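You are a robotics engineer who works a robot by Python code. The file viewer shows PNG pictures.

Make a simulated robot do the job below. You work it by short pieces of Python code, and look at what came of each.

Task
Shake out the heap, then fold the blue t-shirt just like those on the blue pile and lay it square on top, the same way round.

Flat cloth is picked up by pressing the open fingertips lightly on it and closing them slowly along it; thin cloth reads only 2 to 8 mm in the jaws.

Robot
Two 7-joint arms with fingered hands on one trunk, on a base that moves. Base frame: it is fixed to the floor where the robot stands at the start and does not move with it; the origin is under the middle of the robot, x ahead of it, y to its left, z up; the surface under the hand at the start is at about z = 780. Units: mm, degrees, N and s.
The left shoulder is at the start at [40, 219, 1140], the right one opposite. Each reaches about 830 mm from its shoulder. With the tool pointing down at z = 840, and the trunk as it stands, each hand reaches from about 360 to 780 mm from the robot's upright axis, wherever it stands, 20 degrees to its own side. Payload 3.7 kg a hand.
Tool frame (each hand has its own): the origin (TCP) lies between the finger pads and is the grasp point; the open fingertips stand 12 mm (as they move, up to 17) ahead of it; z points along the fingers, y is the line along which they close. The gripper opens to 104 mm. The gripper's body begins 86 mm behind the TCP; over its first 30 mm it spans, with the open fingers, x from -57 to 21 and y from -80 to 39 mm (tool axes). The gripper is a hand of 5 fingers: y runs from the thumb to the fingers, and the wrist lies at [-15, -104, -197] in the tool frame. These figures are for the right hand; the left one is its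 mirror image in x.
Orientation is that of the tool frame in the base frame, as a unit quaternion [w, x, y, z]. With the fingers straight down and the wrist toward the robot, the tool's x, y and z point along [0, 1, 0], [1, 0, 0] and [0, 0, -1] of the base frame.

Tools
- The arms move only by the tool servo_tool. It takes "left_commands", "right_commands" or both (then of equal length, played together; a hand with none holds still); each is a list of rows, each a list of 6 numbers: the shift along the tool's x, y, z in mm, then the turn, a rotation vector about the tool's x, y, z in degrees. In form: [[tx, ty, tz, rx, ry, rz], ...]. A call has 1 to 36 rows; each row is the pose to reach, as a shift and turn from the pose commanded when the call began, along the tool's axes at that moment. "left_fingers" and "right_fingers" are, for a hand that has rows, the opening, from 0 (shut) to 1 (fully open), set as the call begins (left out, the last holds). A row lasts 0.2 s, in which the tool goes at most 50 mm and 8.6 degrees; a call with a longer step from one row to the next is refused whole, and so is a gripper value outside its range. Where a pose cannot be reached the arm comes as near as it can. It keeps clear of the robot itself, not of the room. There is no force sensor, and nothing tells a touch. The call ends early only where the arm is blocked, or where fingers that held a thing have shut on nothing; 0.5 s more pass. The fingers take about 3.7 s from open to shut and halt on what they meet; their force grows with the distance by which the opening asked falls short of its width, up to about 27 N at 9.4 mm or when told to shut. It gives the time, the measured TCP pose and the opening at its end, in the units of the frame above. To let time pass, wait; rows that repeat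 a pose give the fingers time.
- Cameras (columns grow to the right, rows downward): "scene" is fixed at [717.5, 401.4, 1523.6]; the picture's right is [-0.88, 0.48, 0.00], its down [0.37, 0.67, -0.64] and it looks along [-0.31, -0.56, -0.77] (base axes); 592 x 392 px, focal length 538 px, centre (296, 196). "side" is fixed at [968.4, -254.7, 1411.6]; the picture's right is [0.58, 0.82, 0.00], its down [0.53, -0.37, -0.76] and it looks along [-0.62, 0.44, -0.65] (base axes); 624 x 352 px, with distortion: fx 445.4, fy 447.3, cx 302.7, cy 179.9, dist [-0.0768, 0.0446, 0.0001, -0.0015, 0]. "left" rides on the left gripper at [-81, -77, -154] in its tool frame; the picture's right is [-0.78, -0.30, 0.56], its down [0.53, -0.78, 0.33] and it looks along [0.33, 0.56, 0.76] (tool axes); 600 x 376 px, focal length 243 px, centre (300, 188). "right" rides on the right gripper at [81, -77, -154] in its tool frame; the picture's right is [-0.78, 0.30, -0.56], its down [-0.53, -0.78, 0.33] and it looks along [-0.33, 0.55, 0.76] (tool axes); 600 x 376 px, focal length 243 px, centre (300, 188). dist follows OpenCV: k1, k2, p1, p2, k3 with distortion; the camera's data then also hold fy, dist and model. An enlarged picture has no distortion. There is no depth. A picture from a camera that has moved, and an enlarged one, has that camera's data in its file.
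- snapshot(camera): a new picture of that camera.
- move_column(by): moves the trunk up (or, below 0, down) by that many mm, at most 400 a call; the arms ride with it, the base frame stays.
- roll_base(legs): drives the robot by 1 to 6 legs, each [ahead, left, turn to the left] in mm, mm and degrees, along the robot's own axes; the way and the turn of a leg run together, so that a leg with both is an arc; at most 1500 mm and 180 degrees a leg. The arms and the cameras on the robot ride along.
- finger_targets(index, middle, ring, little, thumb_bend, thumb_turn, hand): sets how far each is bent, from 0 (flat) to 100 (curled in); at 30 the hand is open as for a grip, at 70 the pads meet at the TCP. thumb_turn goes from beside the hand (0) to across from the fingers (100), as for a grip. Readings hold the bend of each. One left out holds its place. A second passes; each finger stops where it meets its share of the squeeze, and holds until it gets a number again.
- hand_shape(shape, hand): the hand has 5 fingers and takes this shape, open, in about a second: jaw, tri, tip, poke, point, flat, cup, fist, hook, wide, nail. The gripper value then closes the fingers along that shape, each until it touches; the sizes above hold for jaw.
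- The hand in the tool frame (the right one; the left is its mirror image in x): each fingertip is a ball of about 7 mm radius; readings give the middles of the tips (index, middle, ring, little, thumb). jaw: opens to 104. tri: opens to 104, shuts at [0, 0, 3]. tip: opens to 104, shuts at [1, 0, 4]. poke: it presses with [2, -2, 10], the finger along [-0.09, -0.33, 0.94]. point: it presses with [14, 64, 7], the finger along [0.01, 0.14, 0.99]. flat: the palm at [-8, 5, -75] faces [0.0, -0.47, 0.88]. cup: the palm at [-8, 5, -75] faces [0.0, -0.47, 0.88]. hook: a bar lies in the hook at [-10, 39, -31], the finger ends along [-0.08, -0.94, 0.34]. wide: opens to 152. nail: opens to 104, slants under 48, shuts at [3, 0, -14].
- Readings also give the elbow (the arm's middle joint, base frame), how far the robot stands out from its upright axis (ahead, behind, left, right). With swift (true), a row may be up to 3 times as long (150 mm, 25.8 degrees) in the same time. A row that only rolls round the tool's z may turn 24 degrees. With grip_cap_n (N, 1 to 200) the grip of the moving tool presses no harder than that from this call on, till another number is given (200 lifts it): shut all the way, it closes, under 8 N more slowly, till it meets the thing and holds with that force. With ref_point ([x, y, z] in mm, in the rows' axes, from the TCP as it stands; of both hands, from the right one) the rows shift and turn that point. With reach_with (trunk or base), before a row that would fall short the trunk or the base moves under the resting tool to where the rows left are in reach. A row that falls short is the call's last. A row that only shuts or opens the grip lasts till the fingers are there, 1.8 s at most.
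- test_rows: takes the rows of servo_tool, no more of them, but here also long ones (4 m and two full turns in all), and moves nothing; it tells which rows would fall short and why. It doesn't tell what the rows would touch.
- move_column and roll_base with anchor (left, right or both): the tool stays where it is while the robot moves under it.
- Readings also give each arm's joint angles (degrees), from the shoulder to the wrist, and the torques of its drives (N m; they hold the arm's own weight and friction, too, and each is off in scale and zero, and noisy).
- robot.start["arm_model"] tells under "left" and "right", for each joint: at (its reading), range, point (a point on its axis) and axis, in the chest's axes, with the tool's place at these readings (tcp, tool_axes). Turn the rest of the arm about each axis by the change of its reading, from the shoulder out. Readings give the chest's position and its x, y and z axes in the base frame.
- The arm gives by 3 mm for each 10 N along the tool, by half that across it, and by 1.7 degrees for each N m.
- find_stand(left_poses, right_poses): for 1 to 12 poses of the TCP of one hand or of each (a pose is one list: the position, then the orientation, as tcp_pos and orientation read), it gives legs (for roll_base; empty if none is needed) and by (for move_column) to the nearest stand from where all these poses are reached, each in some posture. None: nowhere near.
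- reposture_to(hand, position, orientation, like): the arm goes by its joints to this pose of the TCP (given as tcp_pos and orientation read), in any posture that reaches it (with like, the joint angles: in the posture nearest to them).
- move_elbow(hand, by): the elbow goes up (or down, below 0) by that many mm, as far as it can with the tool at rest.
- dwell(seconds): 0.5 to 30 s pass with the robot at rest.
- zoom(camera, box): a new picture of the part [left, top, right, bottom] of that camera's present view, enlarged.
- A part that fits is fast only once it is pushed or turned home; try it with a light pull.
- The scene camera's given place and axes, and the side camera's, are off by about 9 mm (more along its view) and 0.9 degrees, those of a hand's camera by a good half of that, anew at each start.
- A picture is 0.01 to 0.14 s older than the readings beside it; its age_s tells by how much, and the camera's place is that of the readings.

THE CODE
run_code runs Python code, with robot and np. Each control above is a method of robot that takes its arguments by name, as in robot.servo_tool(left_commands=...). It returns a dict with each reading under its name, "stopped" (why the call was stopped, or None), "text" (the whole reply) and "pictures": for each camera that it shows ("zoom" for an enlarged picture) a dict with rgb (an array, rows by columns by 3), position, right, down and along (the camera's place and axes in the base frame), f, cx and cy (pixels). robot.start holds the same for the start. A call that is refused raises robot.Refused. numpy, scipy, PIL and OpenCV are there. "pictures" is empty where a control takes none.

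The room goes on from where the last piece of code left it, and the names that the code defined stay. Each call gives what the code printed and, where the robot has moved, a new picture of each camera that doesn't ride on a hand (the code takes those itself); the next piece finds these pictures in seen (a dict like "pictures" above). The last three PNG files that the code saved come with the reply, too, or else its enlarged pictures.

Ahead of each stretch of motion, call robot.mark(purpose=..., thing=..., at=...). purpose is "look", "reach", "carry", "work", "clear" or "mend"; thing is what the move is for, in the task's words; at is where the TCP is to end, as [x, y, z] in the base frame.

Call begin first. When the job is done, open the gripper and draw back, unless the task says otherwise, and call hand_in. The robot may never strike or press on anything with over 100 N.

Request:
begin()

```text
The code runs in /workdir/runs/start0.
time: 0.0
left_tcp_pos: [433.4, 237.6, 1069.0]
left_orientation: [0.001, 0.708, 0.706, -0.002]
left_width: 103.8
left_shape: jaw
left_bend: [30.0, 30.0, 30.0, 30.0, 30.0, 97.0]
left_fingertips: [[-5.6, 58.2, 3.4], [10.8, 59.6, 3.5], [28.3, 60.2, 0.0], [43.0, 57.1, -18.7], [0.1, -58.6, 1.7]]
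left_joint angles: [86.6, 61.3, -57.6, 125.5, 72.8, -96.8, 57.7]
left_joint torques: [9.69, 0.82, 5.25, -1.42, -0.63, 0.49, -0.06]
left_elbow: [207.0, 489.0, 1141.0]
right_tcp_pos: [574.0, -183.0, 1077.6]
right_orientation: [-0.004, 0.706, 0.708, -0.001]
right_width: 103.8
right_shape: jaw
right_bend: [30.0, 30.0, 30.0, 30.0, 30.0, 97.0]
right_fingertips: [[5.7, 57.3, 2.6], [-10.8, 58.7, 4.1], [-27.8, 58.9, -0.2], [-43.7, 56.6, -19.0], [-0.4, -59.6, 2.1]]
right_joint angles: [85.2, 36.4, -56.7, 92.8, -121.8, 96.0, -135.1]
right_joint torques: [14.03, 0.21, 5.11, -0.25, -0.42, -0.68, -0.02]
right_elbow: [304.9, -394.2, 1129.2]
trunk travel left (down, up): [-377.0, 94.0]
robot x, y, heading: [-5.0, 1.7, -0.0]
stands out: [650.0, 360.0, 560.0, 470.0]
chest position: [2.3, 0.6, 1139.6]
chest axes: [[1.0, 0.0, -0.0022], [0.0, 1.0, -0.0005], [0.0022, 0.0005, 1.0]]
at 0 s; pictures: scene, side
```

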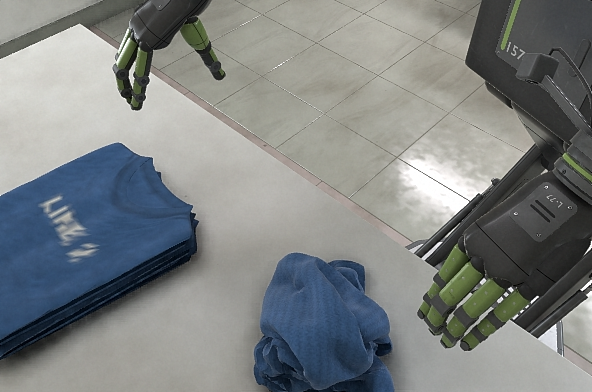

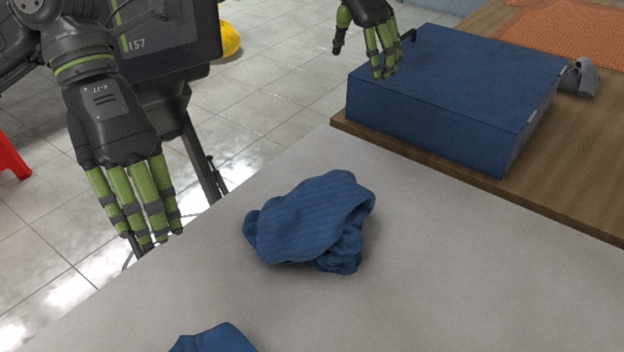

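```python
import numpy as np, cv2, json, time
from PIL import Image
print(robot.start.keys())
print(robot.start['arm_model'])
P={}
for c in ['scene','side','left','right']:
    r=robot.snapshot(camera=c)
    P[c]=r['pictures'][c]
    print(c,{k:v for k,v in P[c].items() if k!='rgb'})
def save(p,name,s=2):
    im=Image.fromarray(p['rgb'] if isinstance(p,dict) else p)
    im=im.resize((int(im.width*s),int(im.height*s)),Image.LANCZOS); im.save(name)
save(P['scene'],'scene.png');save(P['left'],'left.png');save(P['right'],'right.png')
```

```text
dict_keys(['stopped', 'text', 'time', 'left_tcp_pos', 'left_orientation', 'left_width', 'left_shape', 'left_bend', 'left_fingertips', 'left_joint angles', 'left_joint torques', 'left_elbow', 'right_tcp_pos', 'right_orientation', 'right_width', 'right_shape', 'right_bend', 'right_fingertips', 'right_joint angles', 'right_joint torques', 'right_elbow', 'trunk travel left (down, up)', 'robot x, y, heading', 'stands out', 'chest position', 'chest axes', 'pictures', 'arm_model'])
{'left': {'at': [86.59, 61.32, -57.61, 125.49, 72.8, -96.76, 57.7], 'range': [[-66.0, 170.0], [-23.0, 147.0], [-147.0, 147.0], [2.0, 144.0], [-164.0, 164.0], [-115.0, 115.0], [-172.0, 172.0]], 'point': [[37.6, 150.1, 0.7], [37.6, 218.6, 0.8], [83.2, 302.1, -1.8], [204.9, 488.8, 2.0], [254.4, 419.7, 46.3], [323.9, 252.6, 129.2], [357.1, 252.3, 85.4]], 'axis': [[0.0, -1.0, -0.0005], [0.0573, -0.0005, 0.9984], [-0.4791, -0.8773, 0.0271], [0.4208, -0.2567, -0.8701], [-0.349, 0.8395, -0.4165], [-0.6755, -0.5334, -0.5091], [-0.6039, 0.004, 0.797]], 'slides': [False, False, False, False, False, False, False], 'tcp': [428.8, 236.7, -67.7], 'tool_axes': [[0.0034, 1.0, -0.0025], [1.0, -0.0034, 0.0026], [0.0026, -0.0025, -1.0]]}, 'right': {'at': [85.23, 36.39, -56.65, 92.76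, -121.83, 96.02, -135.09], 'range': [[-66.0, 170.0], [-23.0, 147.0], [-147.0, 147.0], [2.0, 144.0], [-164.0, 164.0], [-115.0, 115.0], [-172.0, 172.0]], 'point': [[37.6, -151.1, 0.6], [37.6, -219.7, 0.6], [113.9, -276.1, -5.7], [302.8, -394.4, -10.0], [366.2, -340.0, 37.0], [465.5, -200.6, 138.7], [498.5, -200.2, 94.6]], 'axis': [[0.0, -1.0, -0.0005], [-0.081, 0.0005, -0.9967], [0.8024, -0.5932, -0.0655], [-0.2574, -0.4429, 0.8588], [0.4992, 0.7001, 0.5106], [-0.5672, 0.7095, -0.4182], [0.5991, 0.007, -0.8007]], 'slides': [False, False, False, False, False, False, False], 'tcp': [569.3, -184.0, -58.8], 'tool_axes': [[-0.0028, 1.0, 0.0067], [1.0, 0.0028, -0.0034], [-0.0035, 0.0067, -1.0]]}}
scene {'position': array([ 717.5,  401.4, 1523.6]), 'right': array([-0.875 ,  0.4841,  0.    ]), 'down': array([ 0.3705,  0.6697, -0.6436]), 'along': array([-0.3116, -0.5631, -0.7654]), 'f': 538.5, 'cx': 296.0, 'cy': 196.0, 'age_s': 0.037}
side {'position': array([ 968.4, -254.7, 1411.6]), 'right': array([0.5764, 0.8172, 0.    ]), 'down': array([ 0.5295, -0.3735, -0.7617]), 'along': array([-0.6224,  0.439 , -0.648 ]), 'f': 445.4, 'cx': 302.7, 'cy': 179.9, 'fy': 447.3, 'dist': array([-0.0768,  0.0446,  0.0001, -0.0015,  0.    ]), 'model': 'radial', 'age_s': 0.039}
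left {'position': array([ 357.1,  157.7, 1222. ]), 'right': array([-0.2989, -0.7773, -0.5536]), 'down': array([-0.7756,  0.5359, -0.3337]), 'along': array([ 0.556 ,  0.3296, -0.763 ]), 'f': 243.2, 'cx': 300.0, 'cy': 188.0, 'age_s': 0.027}
right {'position': array([ 497.2, -103. , 1233.5]), 'right': array([ 0.3024, -0.7783,  0.5504]), 'down': array([-0.7775, -0.5355, -0.3299]), 'along': array([ 0.5514, -0.3282, -0.767 ]), 'f': 243.2, 'cx': 300.0, 'cy': 188.0, 'age_s': 0.036}
at 0 s; pictures: scene.png, left.png, right.png
```

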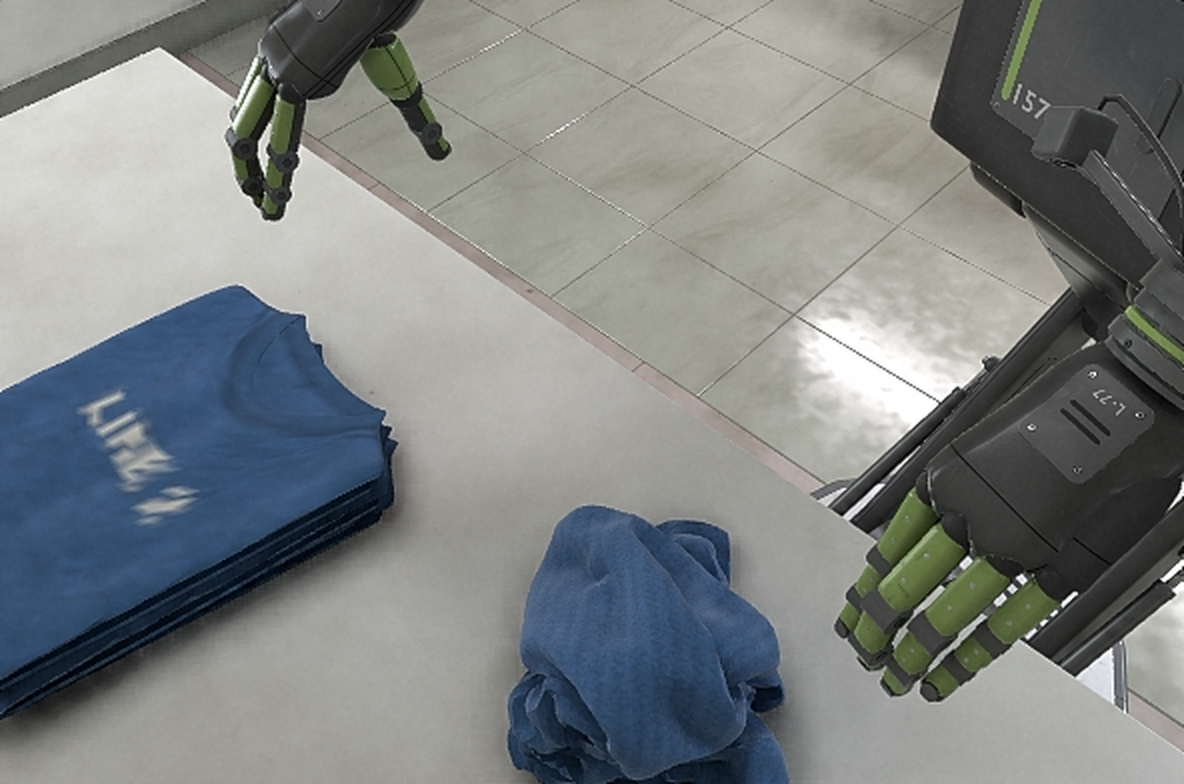

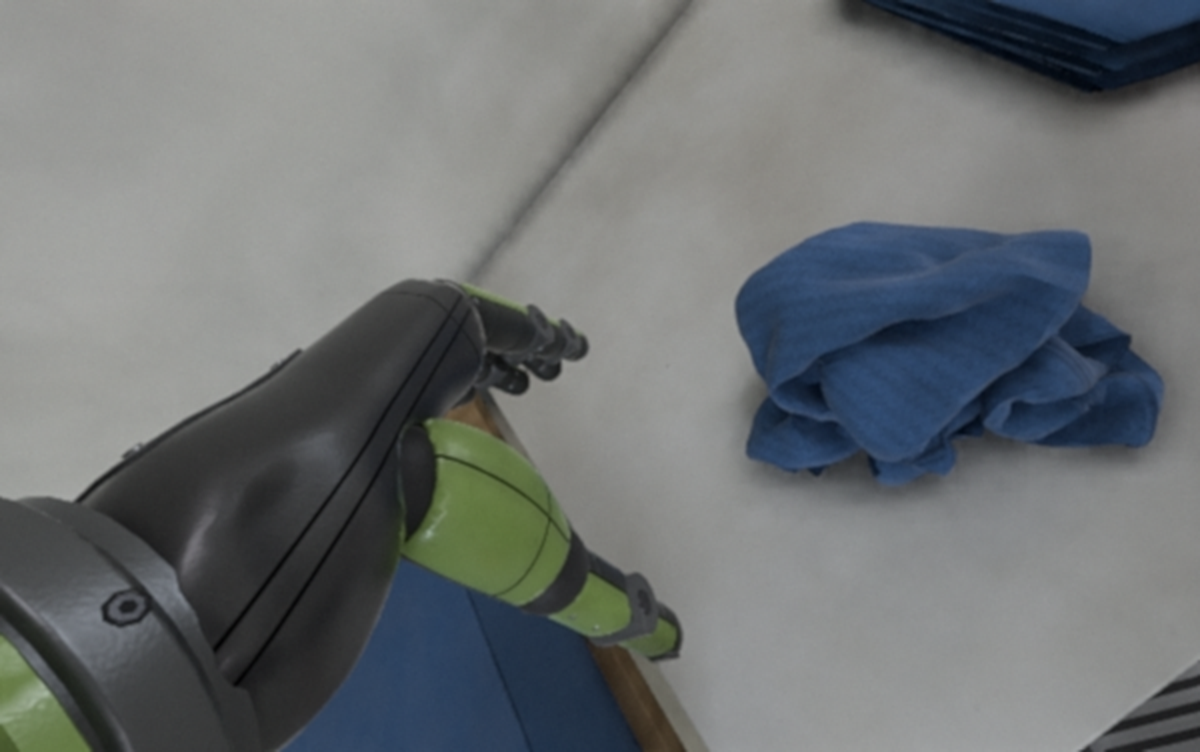

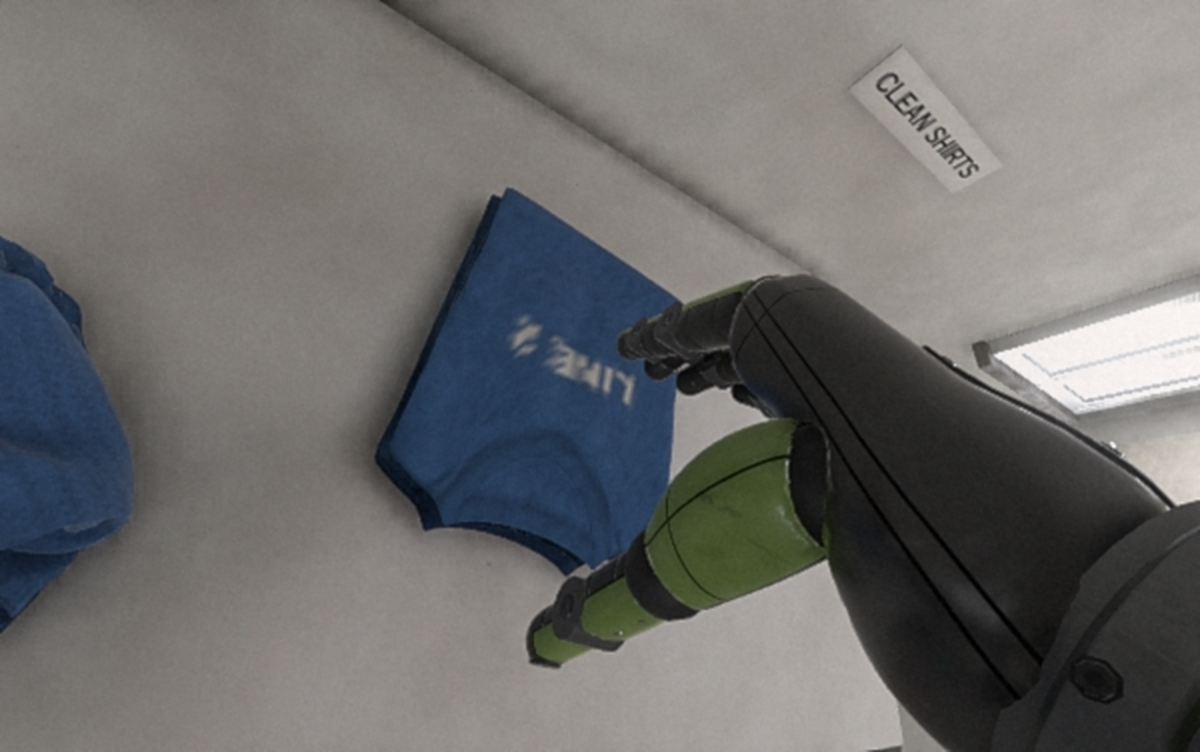

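```python
from scipy.spatial.transform import Rotation as Rot, Slerp
def proj(p,X):
    X=np.asarray(X,float); d=X-p['position']
    x=d@p['right']; y=d@p['down']; z=d@p['along']
    z=np.where(z>1,z,np.nan)
    x=x/z;y=y/z
    if p.get('dist') is not None:
        k1,k2,p1,p2,k3=p['dist']; r2=x*x+y*y; f=1+k1*r2+k2*r2**2+k3*r2**3
        x,y=x*f+2*p1*x*y+p2*(r2+2*x*x), y*f+p1*(r2+2*y*y)+2*p2*x*y
    return np.stack([p['cx']+p['f']*x,p['cy']+p.get('fy',p['f'])*y],-1)
def ray(p,u,v):
    x=(u-p['cx'])/p['f']; y=(v-p['cy'])/p.get('fy',p['f'])
    if p.get('dist') is not None:
        x,y=cv2.undistortPoints(np.array([[[x,y]]],float),np.eye(3),np.array(p['dist']))[0,0]
    d=p['along']+x*p['right']+y*p['down']; return d/np.linalg.norm(d)
def bp(p,u,v,z=780):
    d=ray(p,u,v); return p['position']+d*(z-p['position'][2])/d[2]
def tri(*obs):
    A=np.zeros((3,3));b=np.zeros(3)
    for p,u,v in obs:
        d=ray(p,u,v);M=np.eye(3)-np.outer(d,d);A+=M;b+=M@p['position']
    X=np.linalg.solve(A,b)
    return X,[np.round(proj(p,X)-[u,v],1) for p,u,v in obs]
def top(p,z=780,xr=(150,1100),yr=(-800,700),s=0.8,grid=True):
    # up = +x, left = +y
    xs=np.arange(xr[1],xr[0],-1/s); ys=np.arange(yr[1],yr[0],-1/s)
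    Y,X=np.meshgrid(ys,xs); uv=proj(p,np.stack([X,Y,np.full_like(X,z)],-1))
    uv=np.nan_to_num(uv,nan=-10).astype(np.float32)
    im=cv2.remap(p['rgb'],uv[...,0],uv[...,1],cv2.INTER_CUBIC)
    if grid:
        ov=im.copy()
        for x in range(int(np.ceil(xr[0]/100))*100,xr[1]+1,100):
            r=int((xr[1]-x)*s); cv2.line(ov,(0,r),(im.shape[1],r),(255,255,0),1)
        for y in range(int(np.ceil(yr[0]/100))*100,yr[1]+1,100):
            c=int((yr[1]-y)*s); cv2.line(ov,(c,0),(c,im.shape[0]),(255,255,0),1)
        im=cv2.addWeighted(ov,0.35,im,0.65,0)
        for x in range(int(np.ceil(xr[0]/100))*100,xr[1]+1,100):
            r=int((xr[1]-x)*s); cv2.putText(im,str(x),(2,r-2),0,0.45,(255,60,60),1)
        for y in range(int(np.ceil(yr[0]/100))*100,yr[1]+1,100):
            c=int((yr[1]-y)*s); cv2.putText(im,str(y),(c+2,12),0,0.45,(255,60,60),1)
    return im
for c in ['scene','side']: Image.fromarray(top(P[c])).save('t_'+c+'.png')
a=top(P['left']);b=top(P['right'])
w=a.shape[1]; cut=int((700+20)*0.8)
a[:,cut:]=b[:,cut:]
Image.fromarray(a).save('t_h.png')
```

```text
at 0 s; pictures: t_scene.png, t_side.png, t_h.png
```

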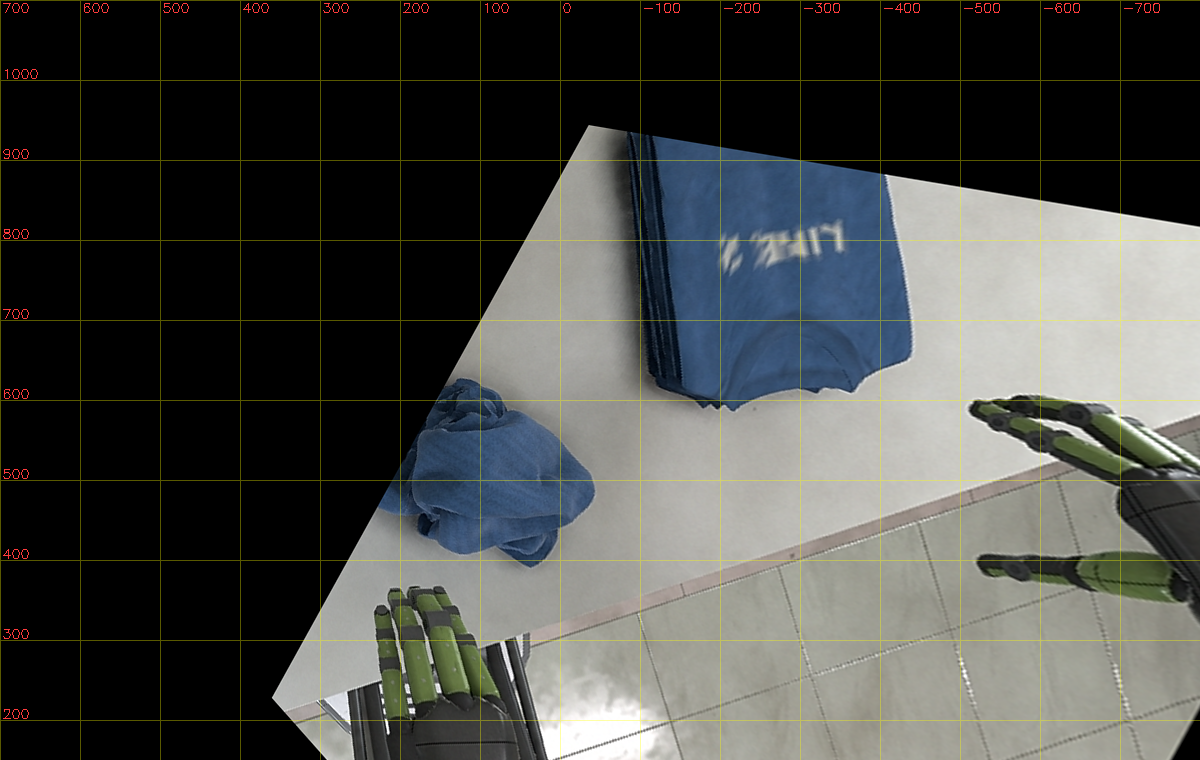

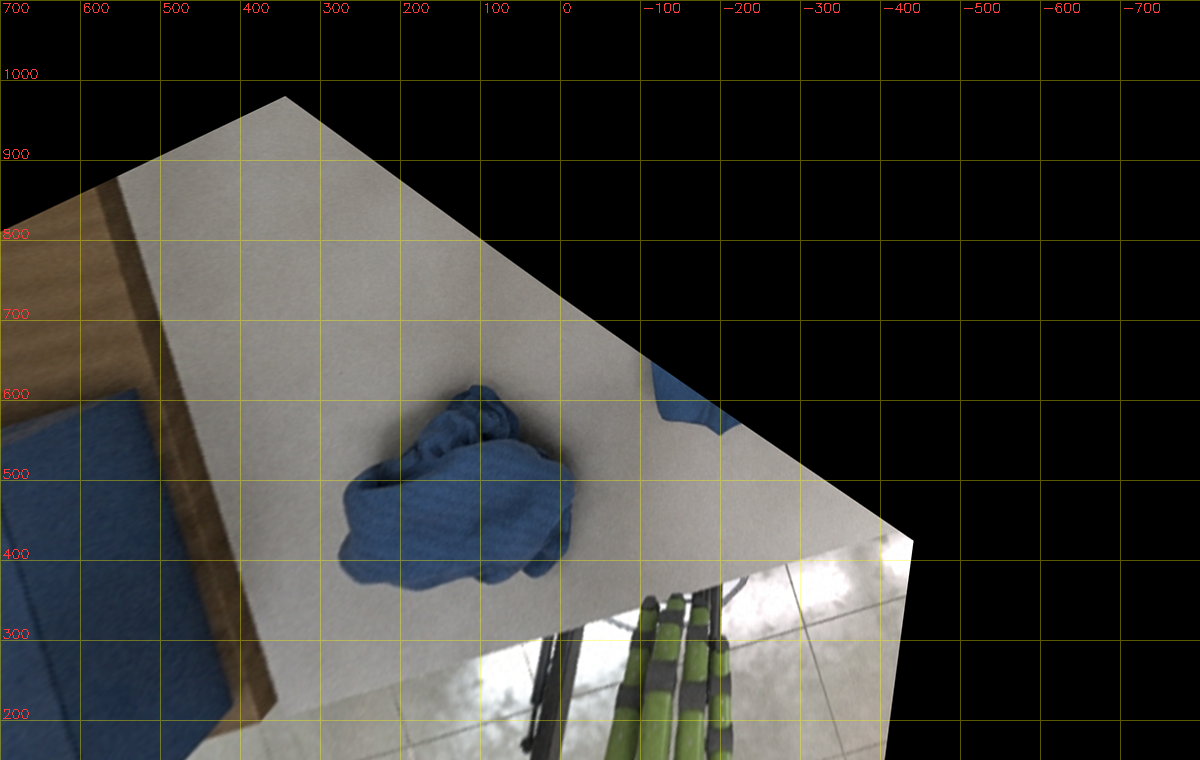

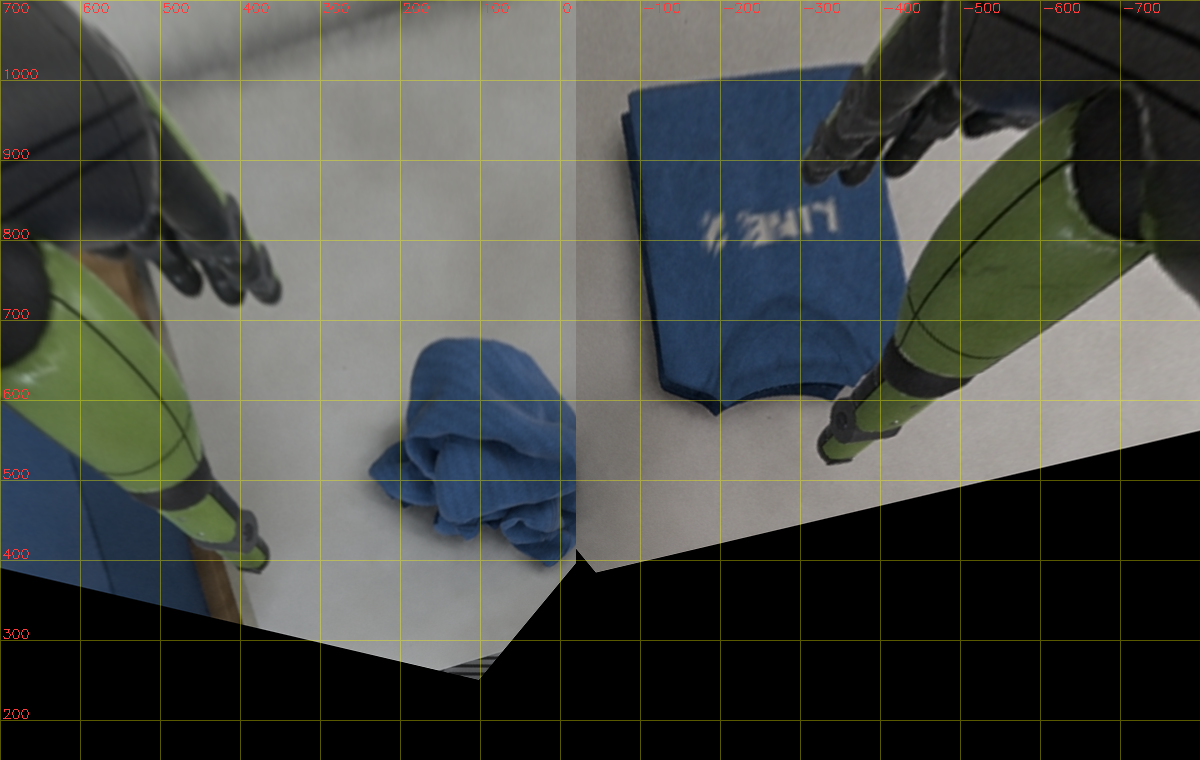

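```python
r=robot.zoom(camera='scene',box=[0,130,210,370]); Z1=r['pictures']['zoom']; print(Z1['rgb'].shape); save(Z1,'z1.png',1.5)
r=robot.zoom(camera='scene',box=[110,180,210,300]); Z2=r['pictures']['zoom']; print(Z2['rgb'].shape); 
g=(255*(Z2['rgb']/255.)**0.5).astype(np.uint8); save(g,'z2.png',1.5)
r=robot.zoom(camera='right',box=[170,80,360,300]); Z3=r['pictures']['zoom']; print(Z3['rgb'].shape)
g=(255*(Z3['rgb']/255.)**0.6).astype(np.uint8); save(g,'z3.png',1.5)
```

```text
(392, 592, 3)
(392, 592, 3)
(376, 600, 3)
at 0 s; pictures: z1.png, z2.png, z3.png
```

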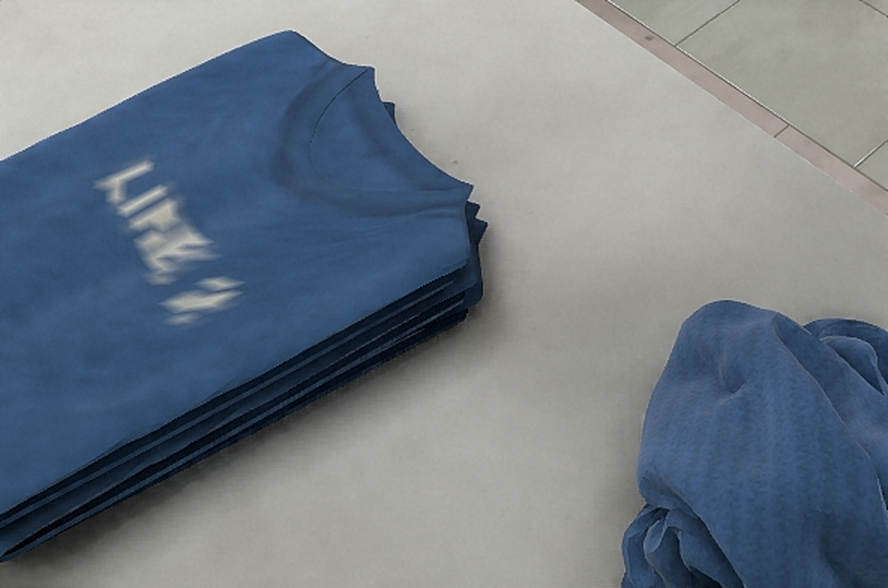

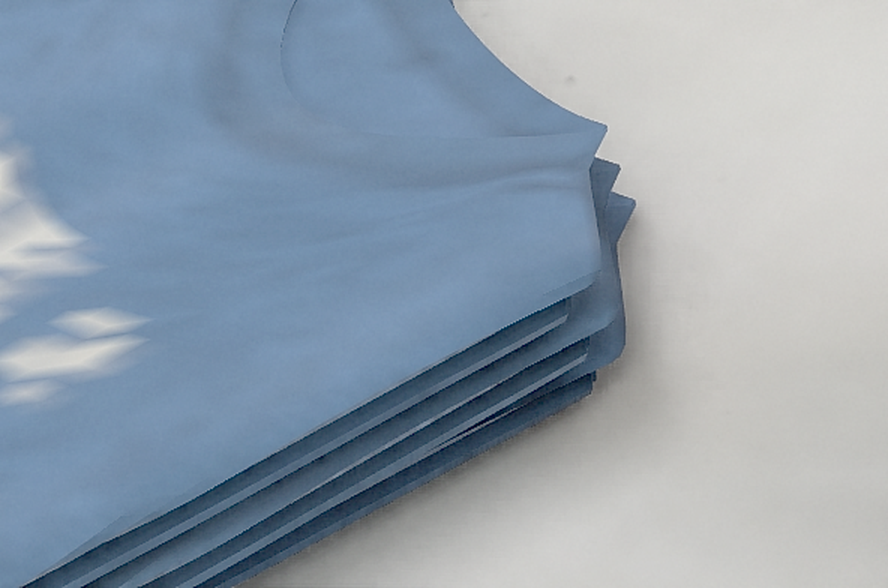

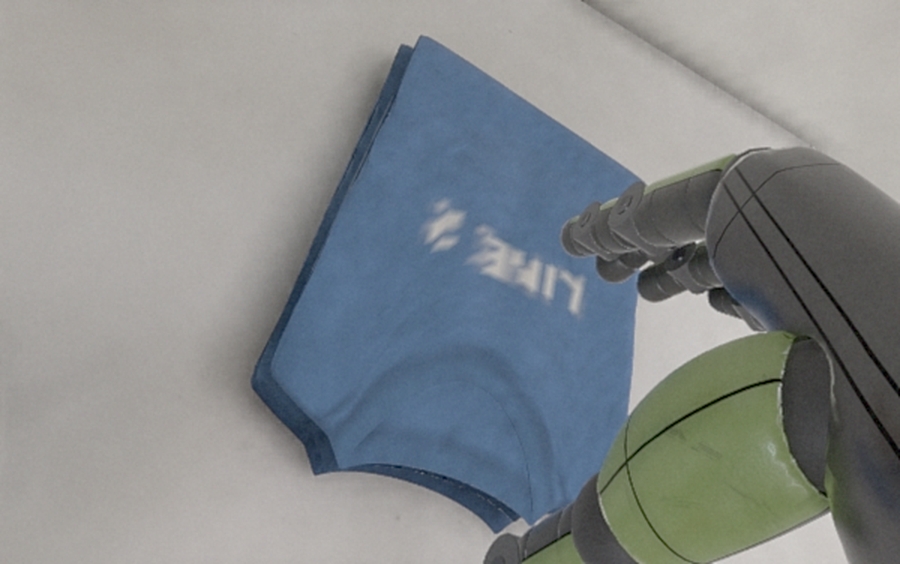

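```python
s=1.5
print('collar L',tri((Z2,607/s,125/s),(Z3,338/s,469/s)))
print('shoulder L',tri((Z2,598/s,272/s),(Z3,272/s,370/s)))
print('print',tri((Z1,152/s,160/s),(Z3,580/s,312/s)))
print('collar front',tri((Z1,310/s,150/s),(Z3,470/s,382/s)))
for z in (815,825):
  print(z)
  for n,(p,u,v) in dict(farL=(Z3,421/s,36/s),farR=(Z3,640/s,180/s),shL=(Z3,272/s,370/s),colL=(Z3,338/s,469/s),colR=(Z3,530/s,524/s),s_shR=(Z1,292/s,30/s),s_colR=(Z1,374/s,68/s),s_colL=(Z1,473/s,185/s),s_shL=(Z1,467/s,264/s),s_R=(Z1,0,160/s)).items():
    print(n,bp(p,u,v,z).round())
print('table')
for p,u,v in [(P['scene'],80,24),(P['scene'],0,58),(P['scene'],592,375),(P['scene'],300,178),(P['side'],330,125),(P['side'],624,250),(P['right'],190,0),(P['right'],400,134),(P['left'],345,0),(P['left'],237,137)]:
    print(bp(p,u,v).round())
r=robot.zoom(camera='scene',box=[230,240,420,392]); Z4=r['pictures']['zoom']; save(Z4,'z1.png',1.7)
r=robot.zoom(camera='side',box=[230,160,390,285]); Z5=r['pictures']['zoom']; save(Z5,'z2.png',1.7)
r=robot.zoom(camera='left',box=[355,100,595,255]); Z6=r['pictures']['zoom']; save(Z6,'z3.png',1.7)
```

```text
collar L (array([ 587.44967583, -204.79845165,  792.07126079]), [array([0. , 0.1]), array([-0.,  0.])])
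shoulder L (array([ 618.3008872 , -131.90990608,  812.10689232]), [array([-2.6, -0.5]), array([-1.4,  0.7])])
print (array([ 784.08448086, -323.66693508,  816.29584876]), [array([-5.4, -4.3]), array([-5.1,  1.3])])
collar front (array([ 678.99001209, -258.86855143,  824.55895356]), [array([3.1, 1.5]), array([ 2.8, -1.2])])
815
farL [944. -88. 815.]
farR [ 978. -350.  815.]
shL [ 619. -132.  815.]
colL [ 583. -200.  815.]
colR [ 607. -347.  815.]
s_shR [ 656. -396.  815.]
s_colR [ 614. -327.  815.]
s_colL [ 592. -186.  815.]
s_shL [ 620. -125.  815.]
s_R [ 874. -368.  815.]
825
farL [933. -88. 825.]
farR [ 967. -344.  825.]
shL [ 616. -132.  825.]
colL [ 581. -197.  825.]
colR [ 605. -341.  825.]
s_shR [ 656. -385.  825.]
s_colR [ 616. -316.  825.]
s_colL [ 594. -178.  825.]
s_shL [ 622. -118.  825.]
s_R [ 872. -357.  825.]
table
[ 613. -889.  780.]
[ 810. -838.  780.]
[209. 345. 780.]
[ 387. -180.  780.]
[225. 355. 780.]
[881. 555. 780.]
[1103.  158.  780.]
[1320. -617.  780.]
[1158.   -9.  780.]
[997. 494. 780.]
at 0 s; pictures: z1.png, z2.png, z3.png
```

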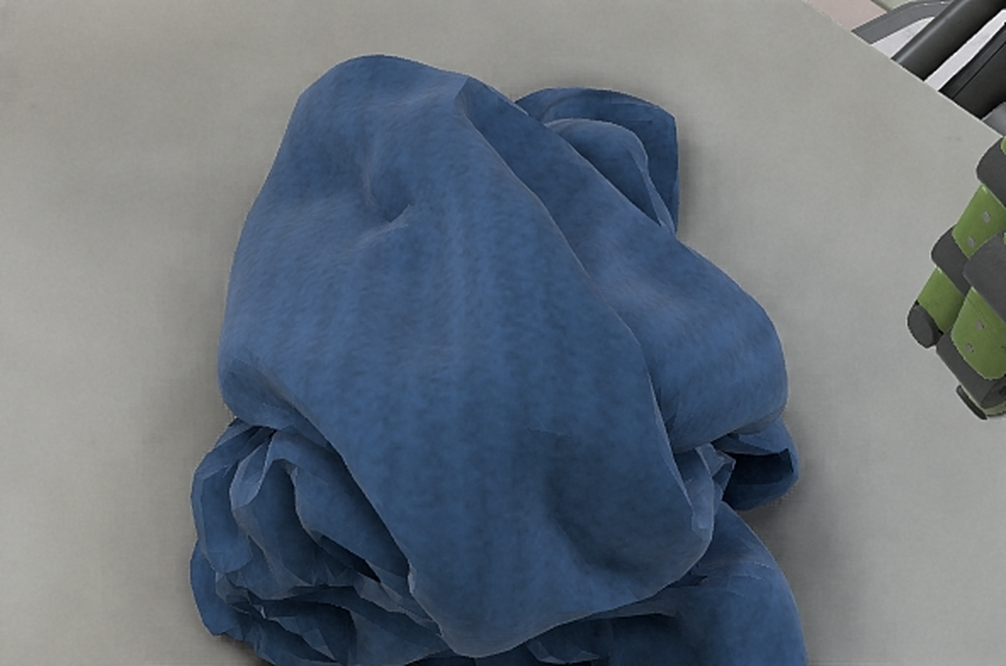

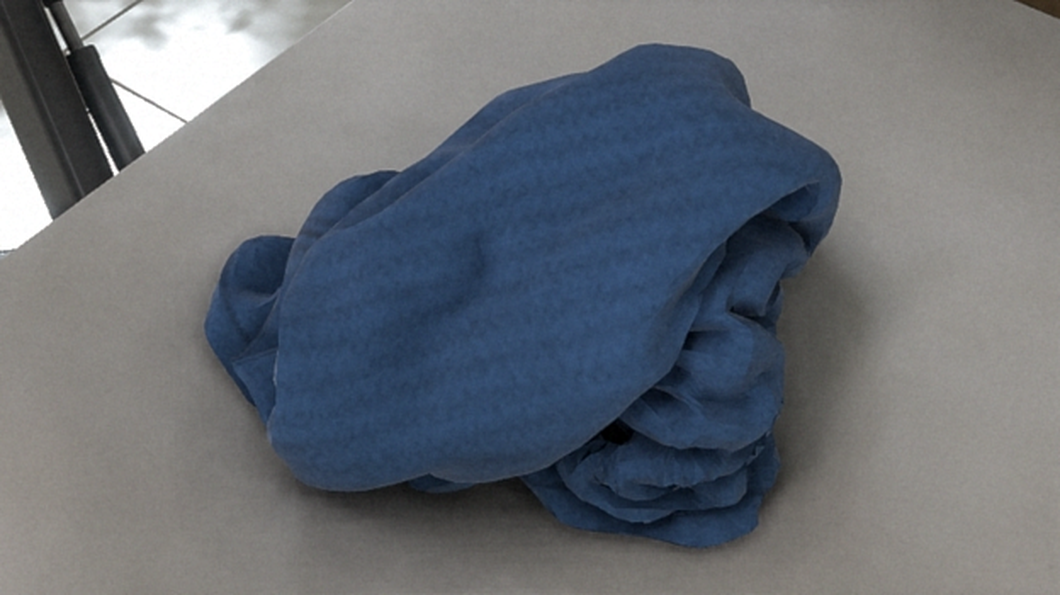

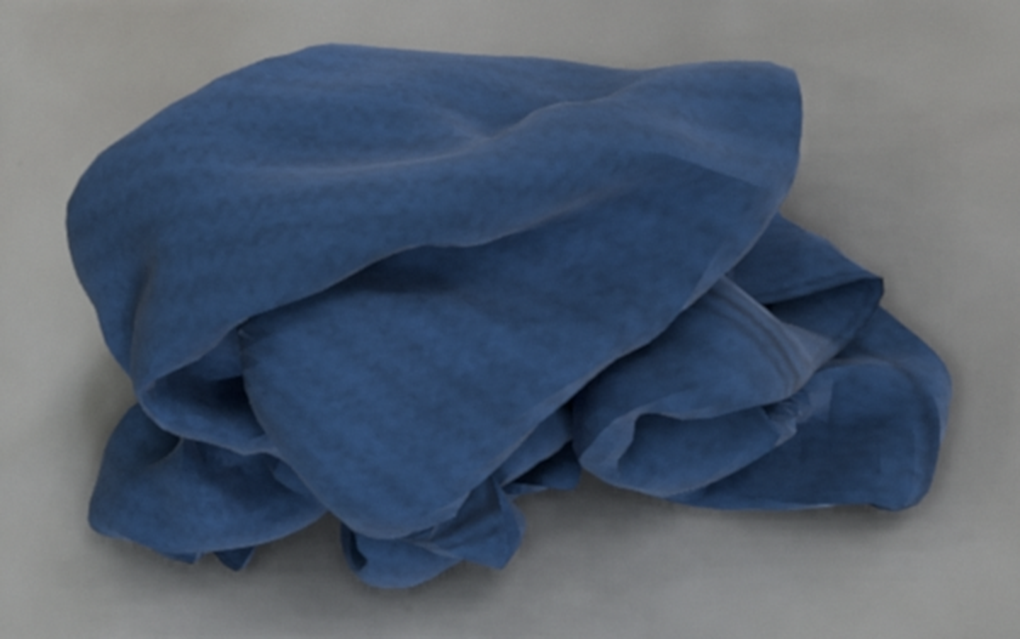

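```python
r=robot.zoom(camera='scene',box=[380,100,592,380]); Z1=r['pictures']['zoom']; g=(255*(Z1['rgb']/255.)**0.6).astype(np.uint8); save(g,'z1.png',1.8)
r=robot.zoom(camera='side',box=[60,40,300,290]); Z2=r['pictures']['zoom']; g=(255*(Z2['rgb']/255.)**0.6).astype(np.uint8); save(g,'z2.png',1.8)
r=robot.zoom(camera='side',box=[310,0,624,260]); Z3=r['pictures']['zoom']; save(Z3,'z3.png',1.8)
print(tri((Z1,0,0),(Z2,0,0)))
```

```text
(array([ 574.75097049, -203.89040366, 1179.51980422]), [array([ -17.8, -140.8]), array([188.9, 121.7])])
at 0 s; pictures: z1.png, z2.png, z3.png
```

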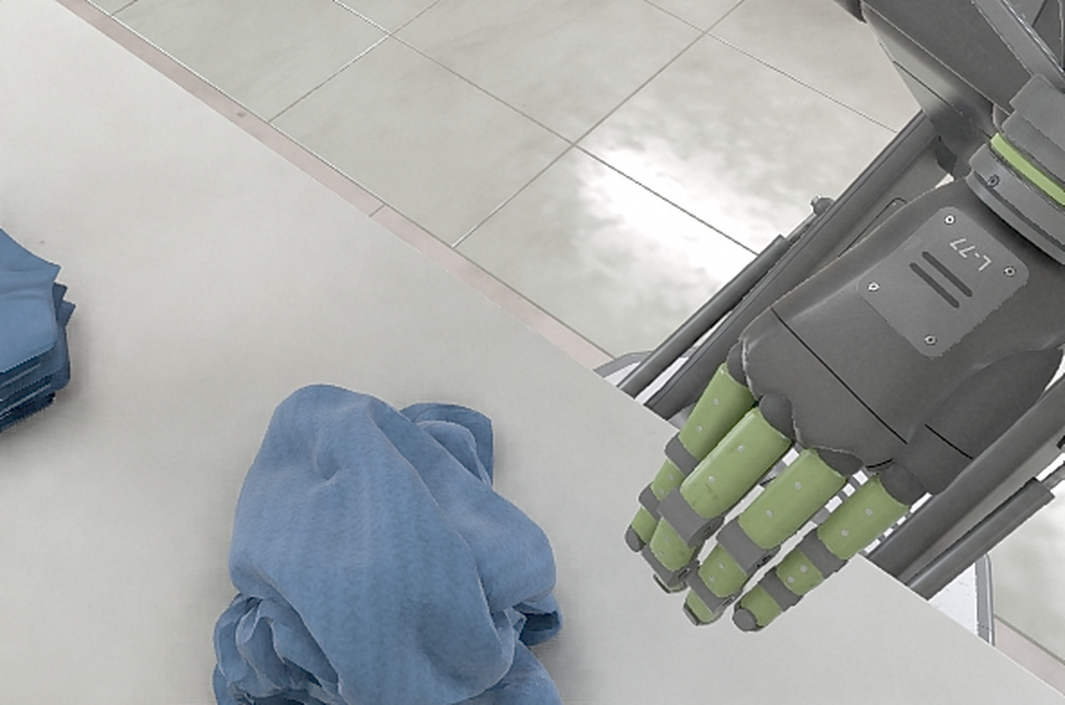

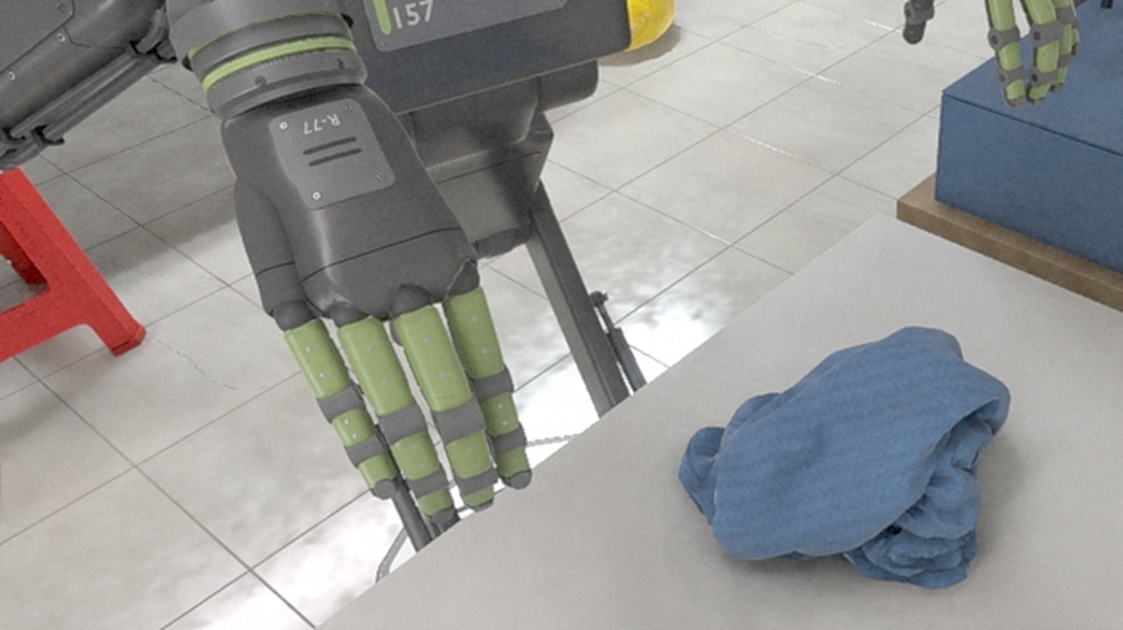

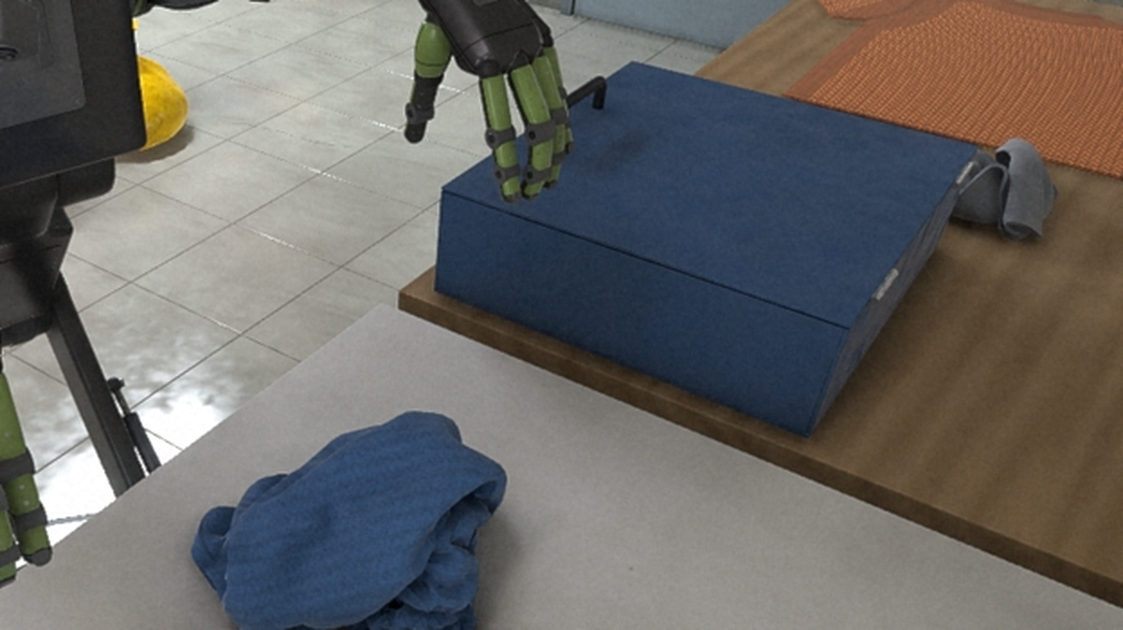

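```python
s=1.8
def plane(p,a,b):
    n=np.cross(ray(p,a[0]/s,a[1]/s),ray(p,b[0]/s,b[1]/s)); return n/np.linalg.norm(n),p['position']
n,o=plane(Z1,(1065,415),(890,572))
for u,v in [(530,200),(570,300),(612,405)]:
    d=ray(Z2,u/s,v/s); t=(o-Z2['position'])@n/(d@n); print((Z2['position']+t*d).round())
TH=np.radians(17); U=np.array([np.cos(TH),np.sin(TH),0]); V=np.array([-np.sin(TH),np.cos(TH),0]); ZZ=np.array([0,0,1.])
B=np.stack([U,V,ZZ],1)   # table->base
def tb(p): return B@np.asarray(p,float)
def bt(p): return B.T@np.asarray(p,float)
for n_,(u,v,z) in dict(wood0=(399,308,780),wood0t=(399,291,803),wood1=(1123,622,780),boxfl=(436,291,803),boxbl=(808,435,803),boxft=(442,189,900),boxbt=(848,328,900),boxft2=(442,189,920),boxbt2=(848,328,920),stool=(0,0,0)).items():
    print(n_,bt(bp(Z3,u/s,v/s,z)).round())
print('stool',bt(bp(Z2,130/s,350/s,0)).round(),'yellow',bt(bp(Z2,640/s,50/s,0)).round())
# heap points
s=1.7
print(tri((Z4,465/s,80/s),(Z6,790/s,70/s)))
print(tri((Z4,400/s,215/s),(Z5,480/s,265/s),(Z6,510/s,130/s)))
print(tri((Z4,700/s,545/s),(Z5,670/s,45/s),(Z6,150/s,385/s)))
```

```text
[-290.  142.  611.]
[-205.  142.  496.]
[-113.  141.  371.]
wood0 [320. 273. 780.]
wood0t [320. 270. 803.]
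wood1 [1011.  258.  780.]
boxfl [352. 295. 803.]
boxbl [748. 300. 803.]
boxft [327. 331. 900.]
boxbt [743. 332. 900.]
boxft2 [348. 298. 920.]
boxbt2 [747. 298. 920.]
stool [-2924.  2115.     0.]
stool [-1266.   -58.     0.] yellow [-1437.  1522.     0.]
(array([485.2480814 ,  17.35981318, 883.66672302]), [array([-21.5, -38.1]), array([-51.4,  43.8])])
(array([523.50778404,  54.70019785, 866.8603549 ]), [array([-10.6, -22.7]), array([2.8, 3.3]), array([-18.2,  19.3])])
(array([497.26915339, 186.99157596, 882.26073203]), [array([ -9. , -51.1]), array([30.8, 12.2]), array([-2.8, 21.7])])
at 0 s; pictures: none, as the robot has not moved
```

```python
def gam(p,g=0.65):
    a=p['rgb'] if isinstance(p,dict) else p
    return (255*(a/255.)**g).astype(np.uint8)
def zoom(c,box,name=None,s=1.8,g=0.7):
    p=robot.zoom(camera=c,box=[int(b) for b in box])['pictures']['zoom']
    if name: save(gam(p,g),name,s)
    return p
Z1=zoom('side',[290,215,394,280],'z1.png')
Z2=zoom('left',[480,140,590,230],'z2.png')
Z3=zoom('scene',[245,325,345,392],'z3.png')
```

```text
at 0 s; pictures: z1.png, z2.png, z3.png
```

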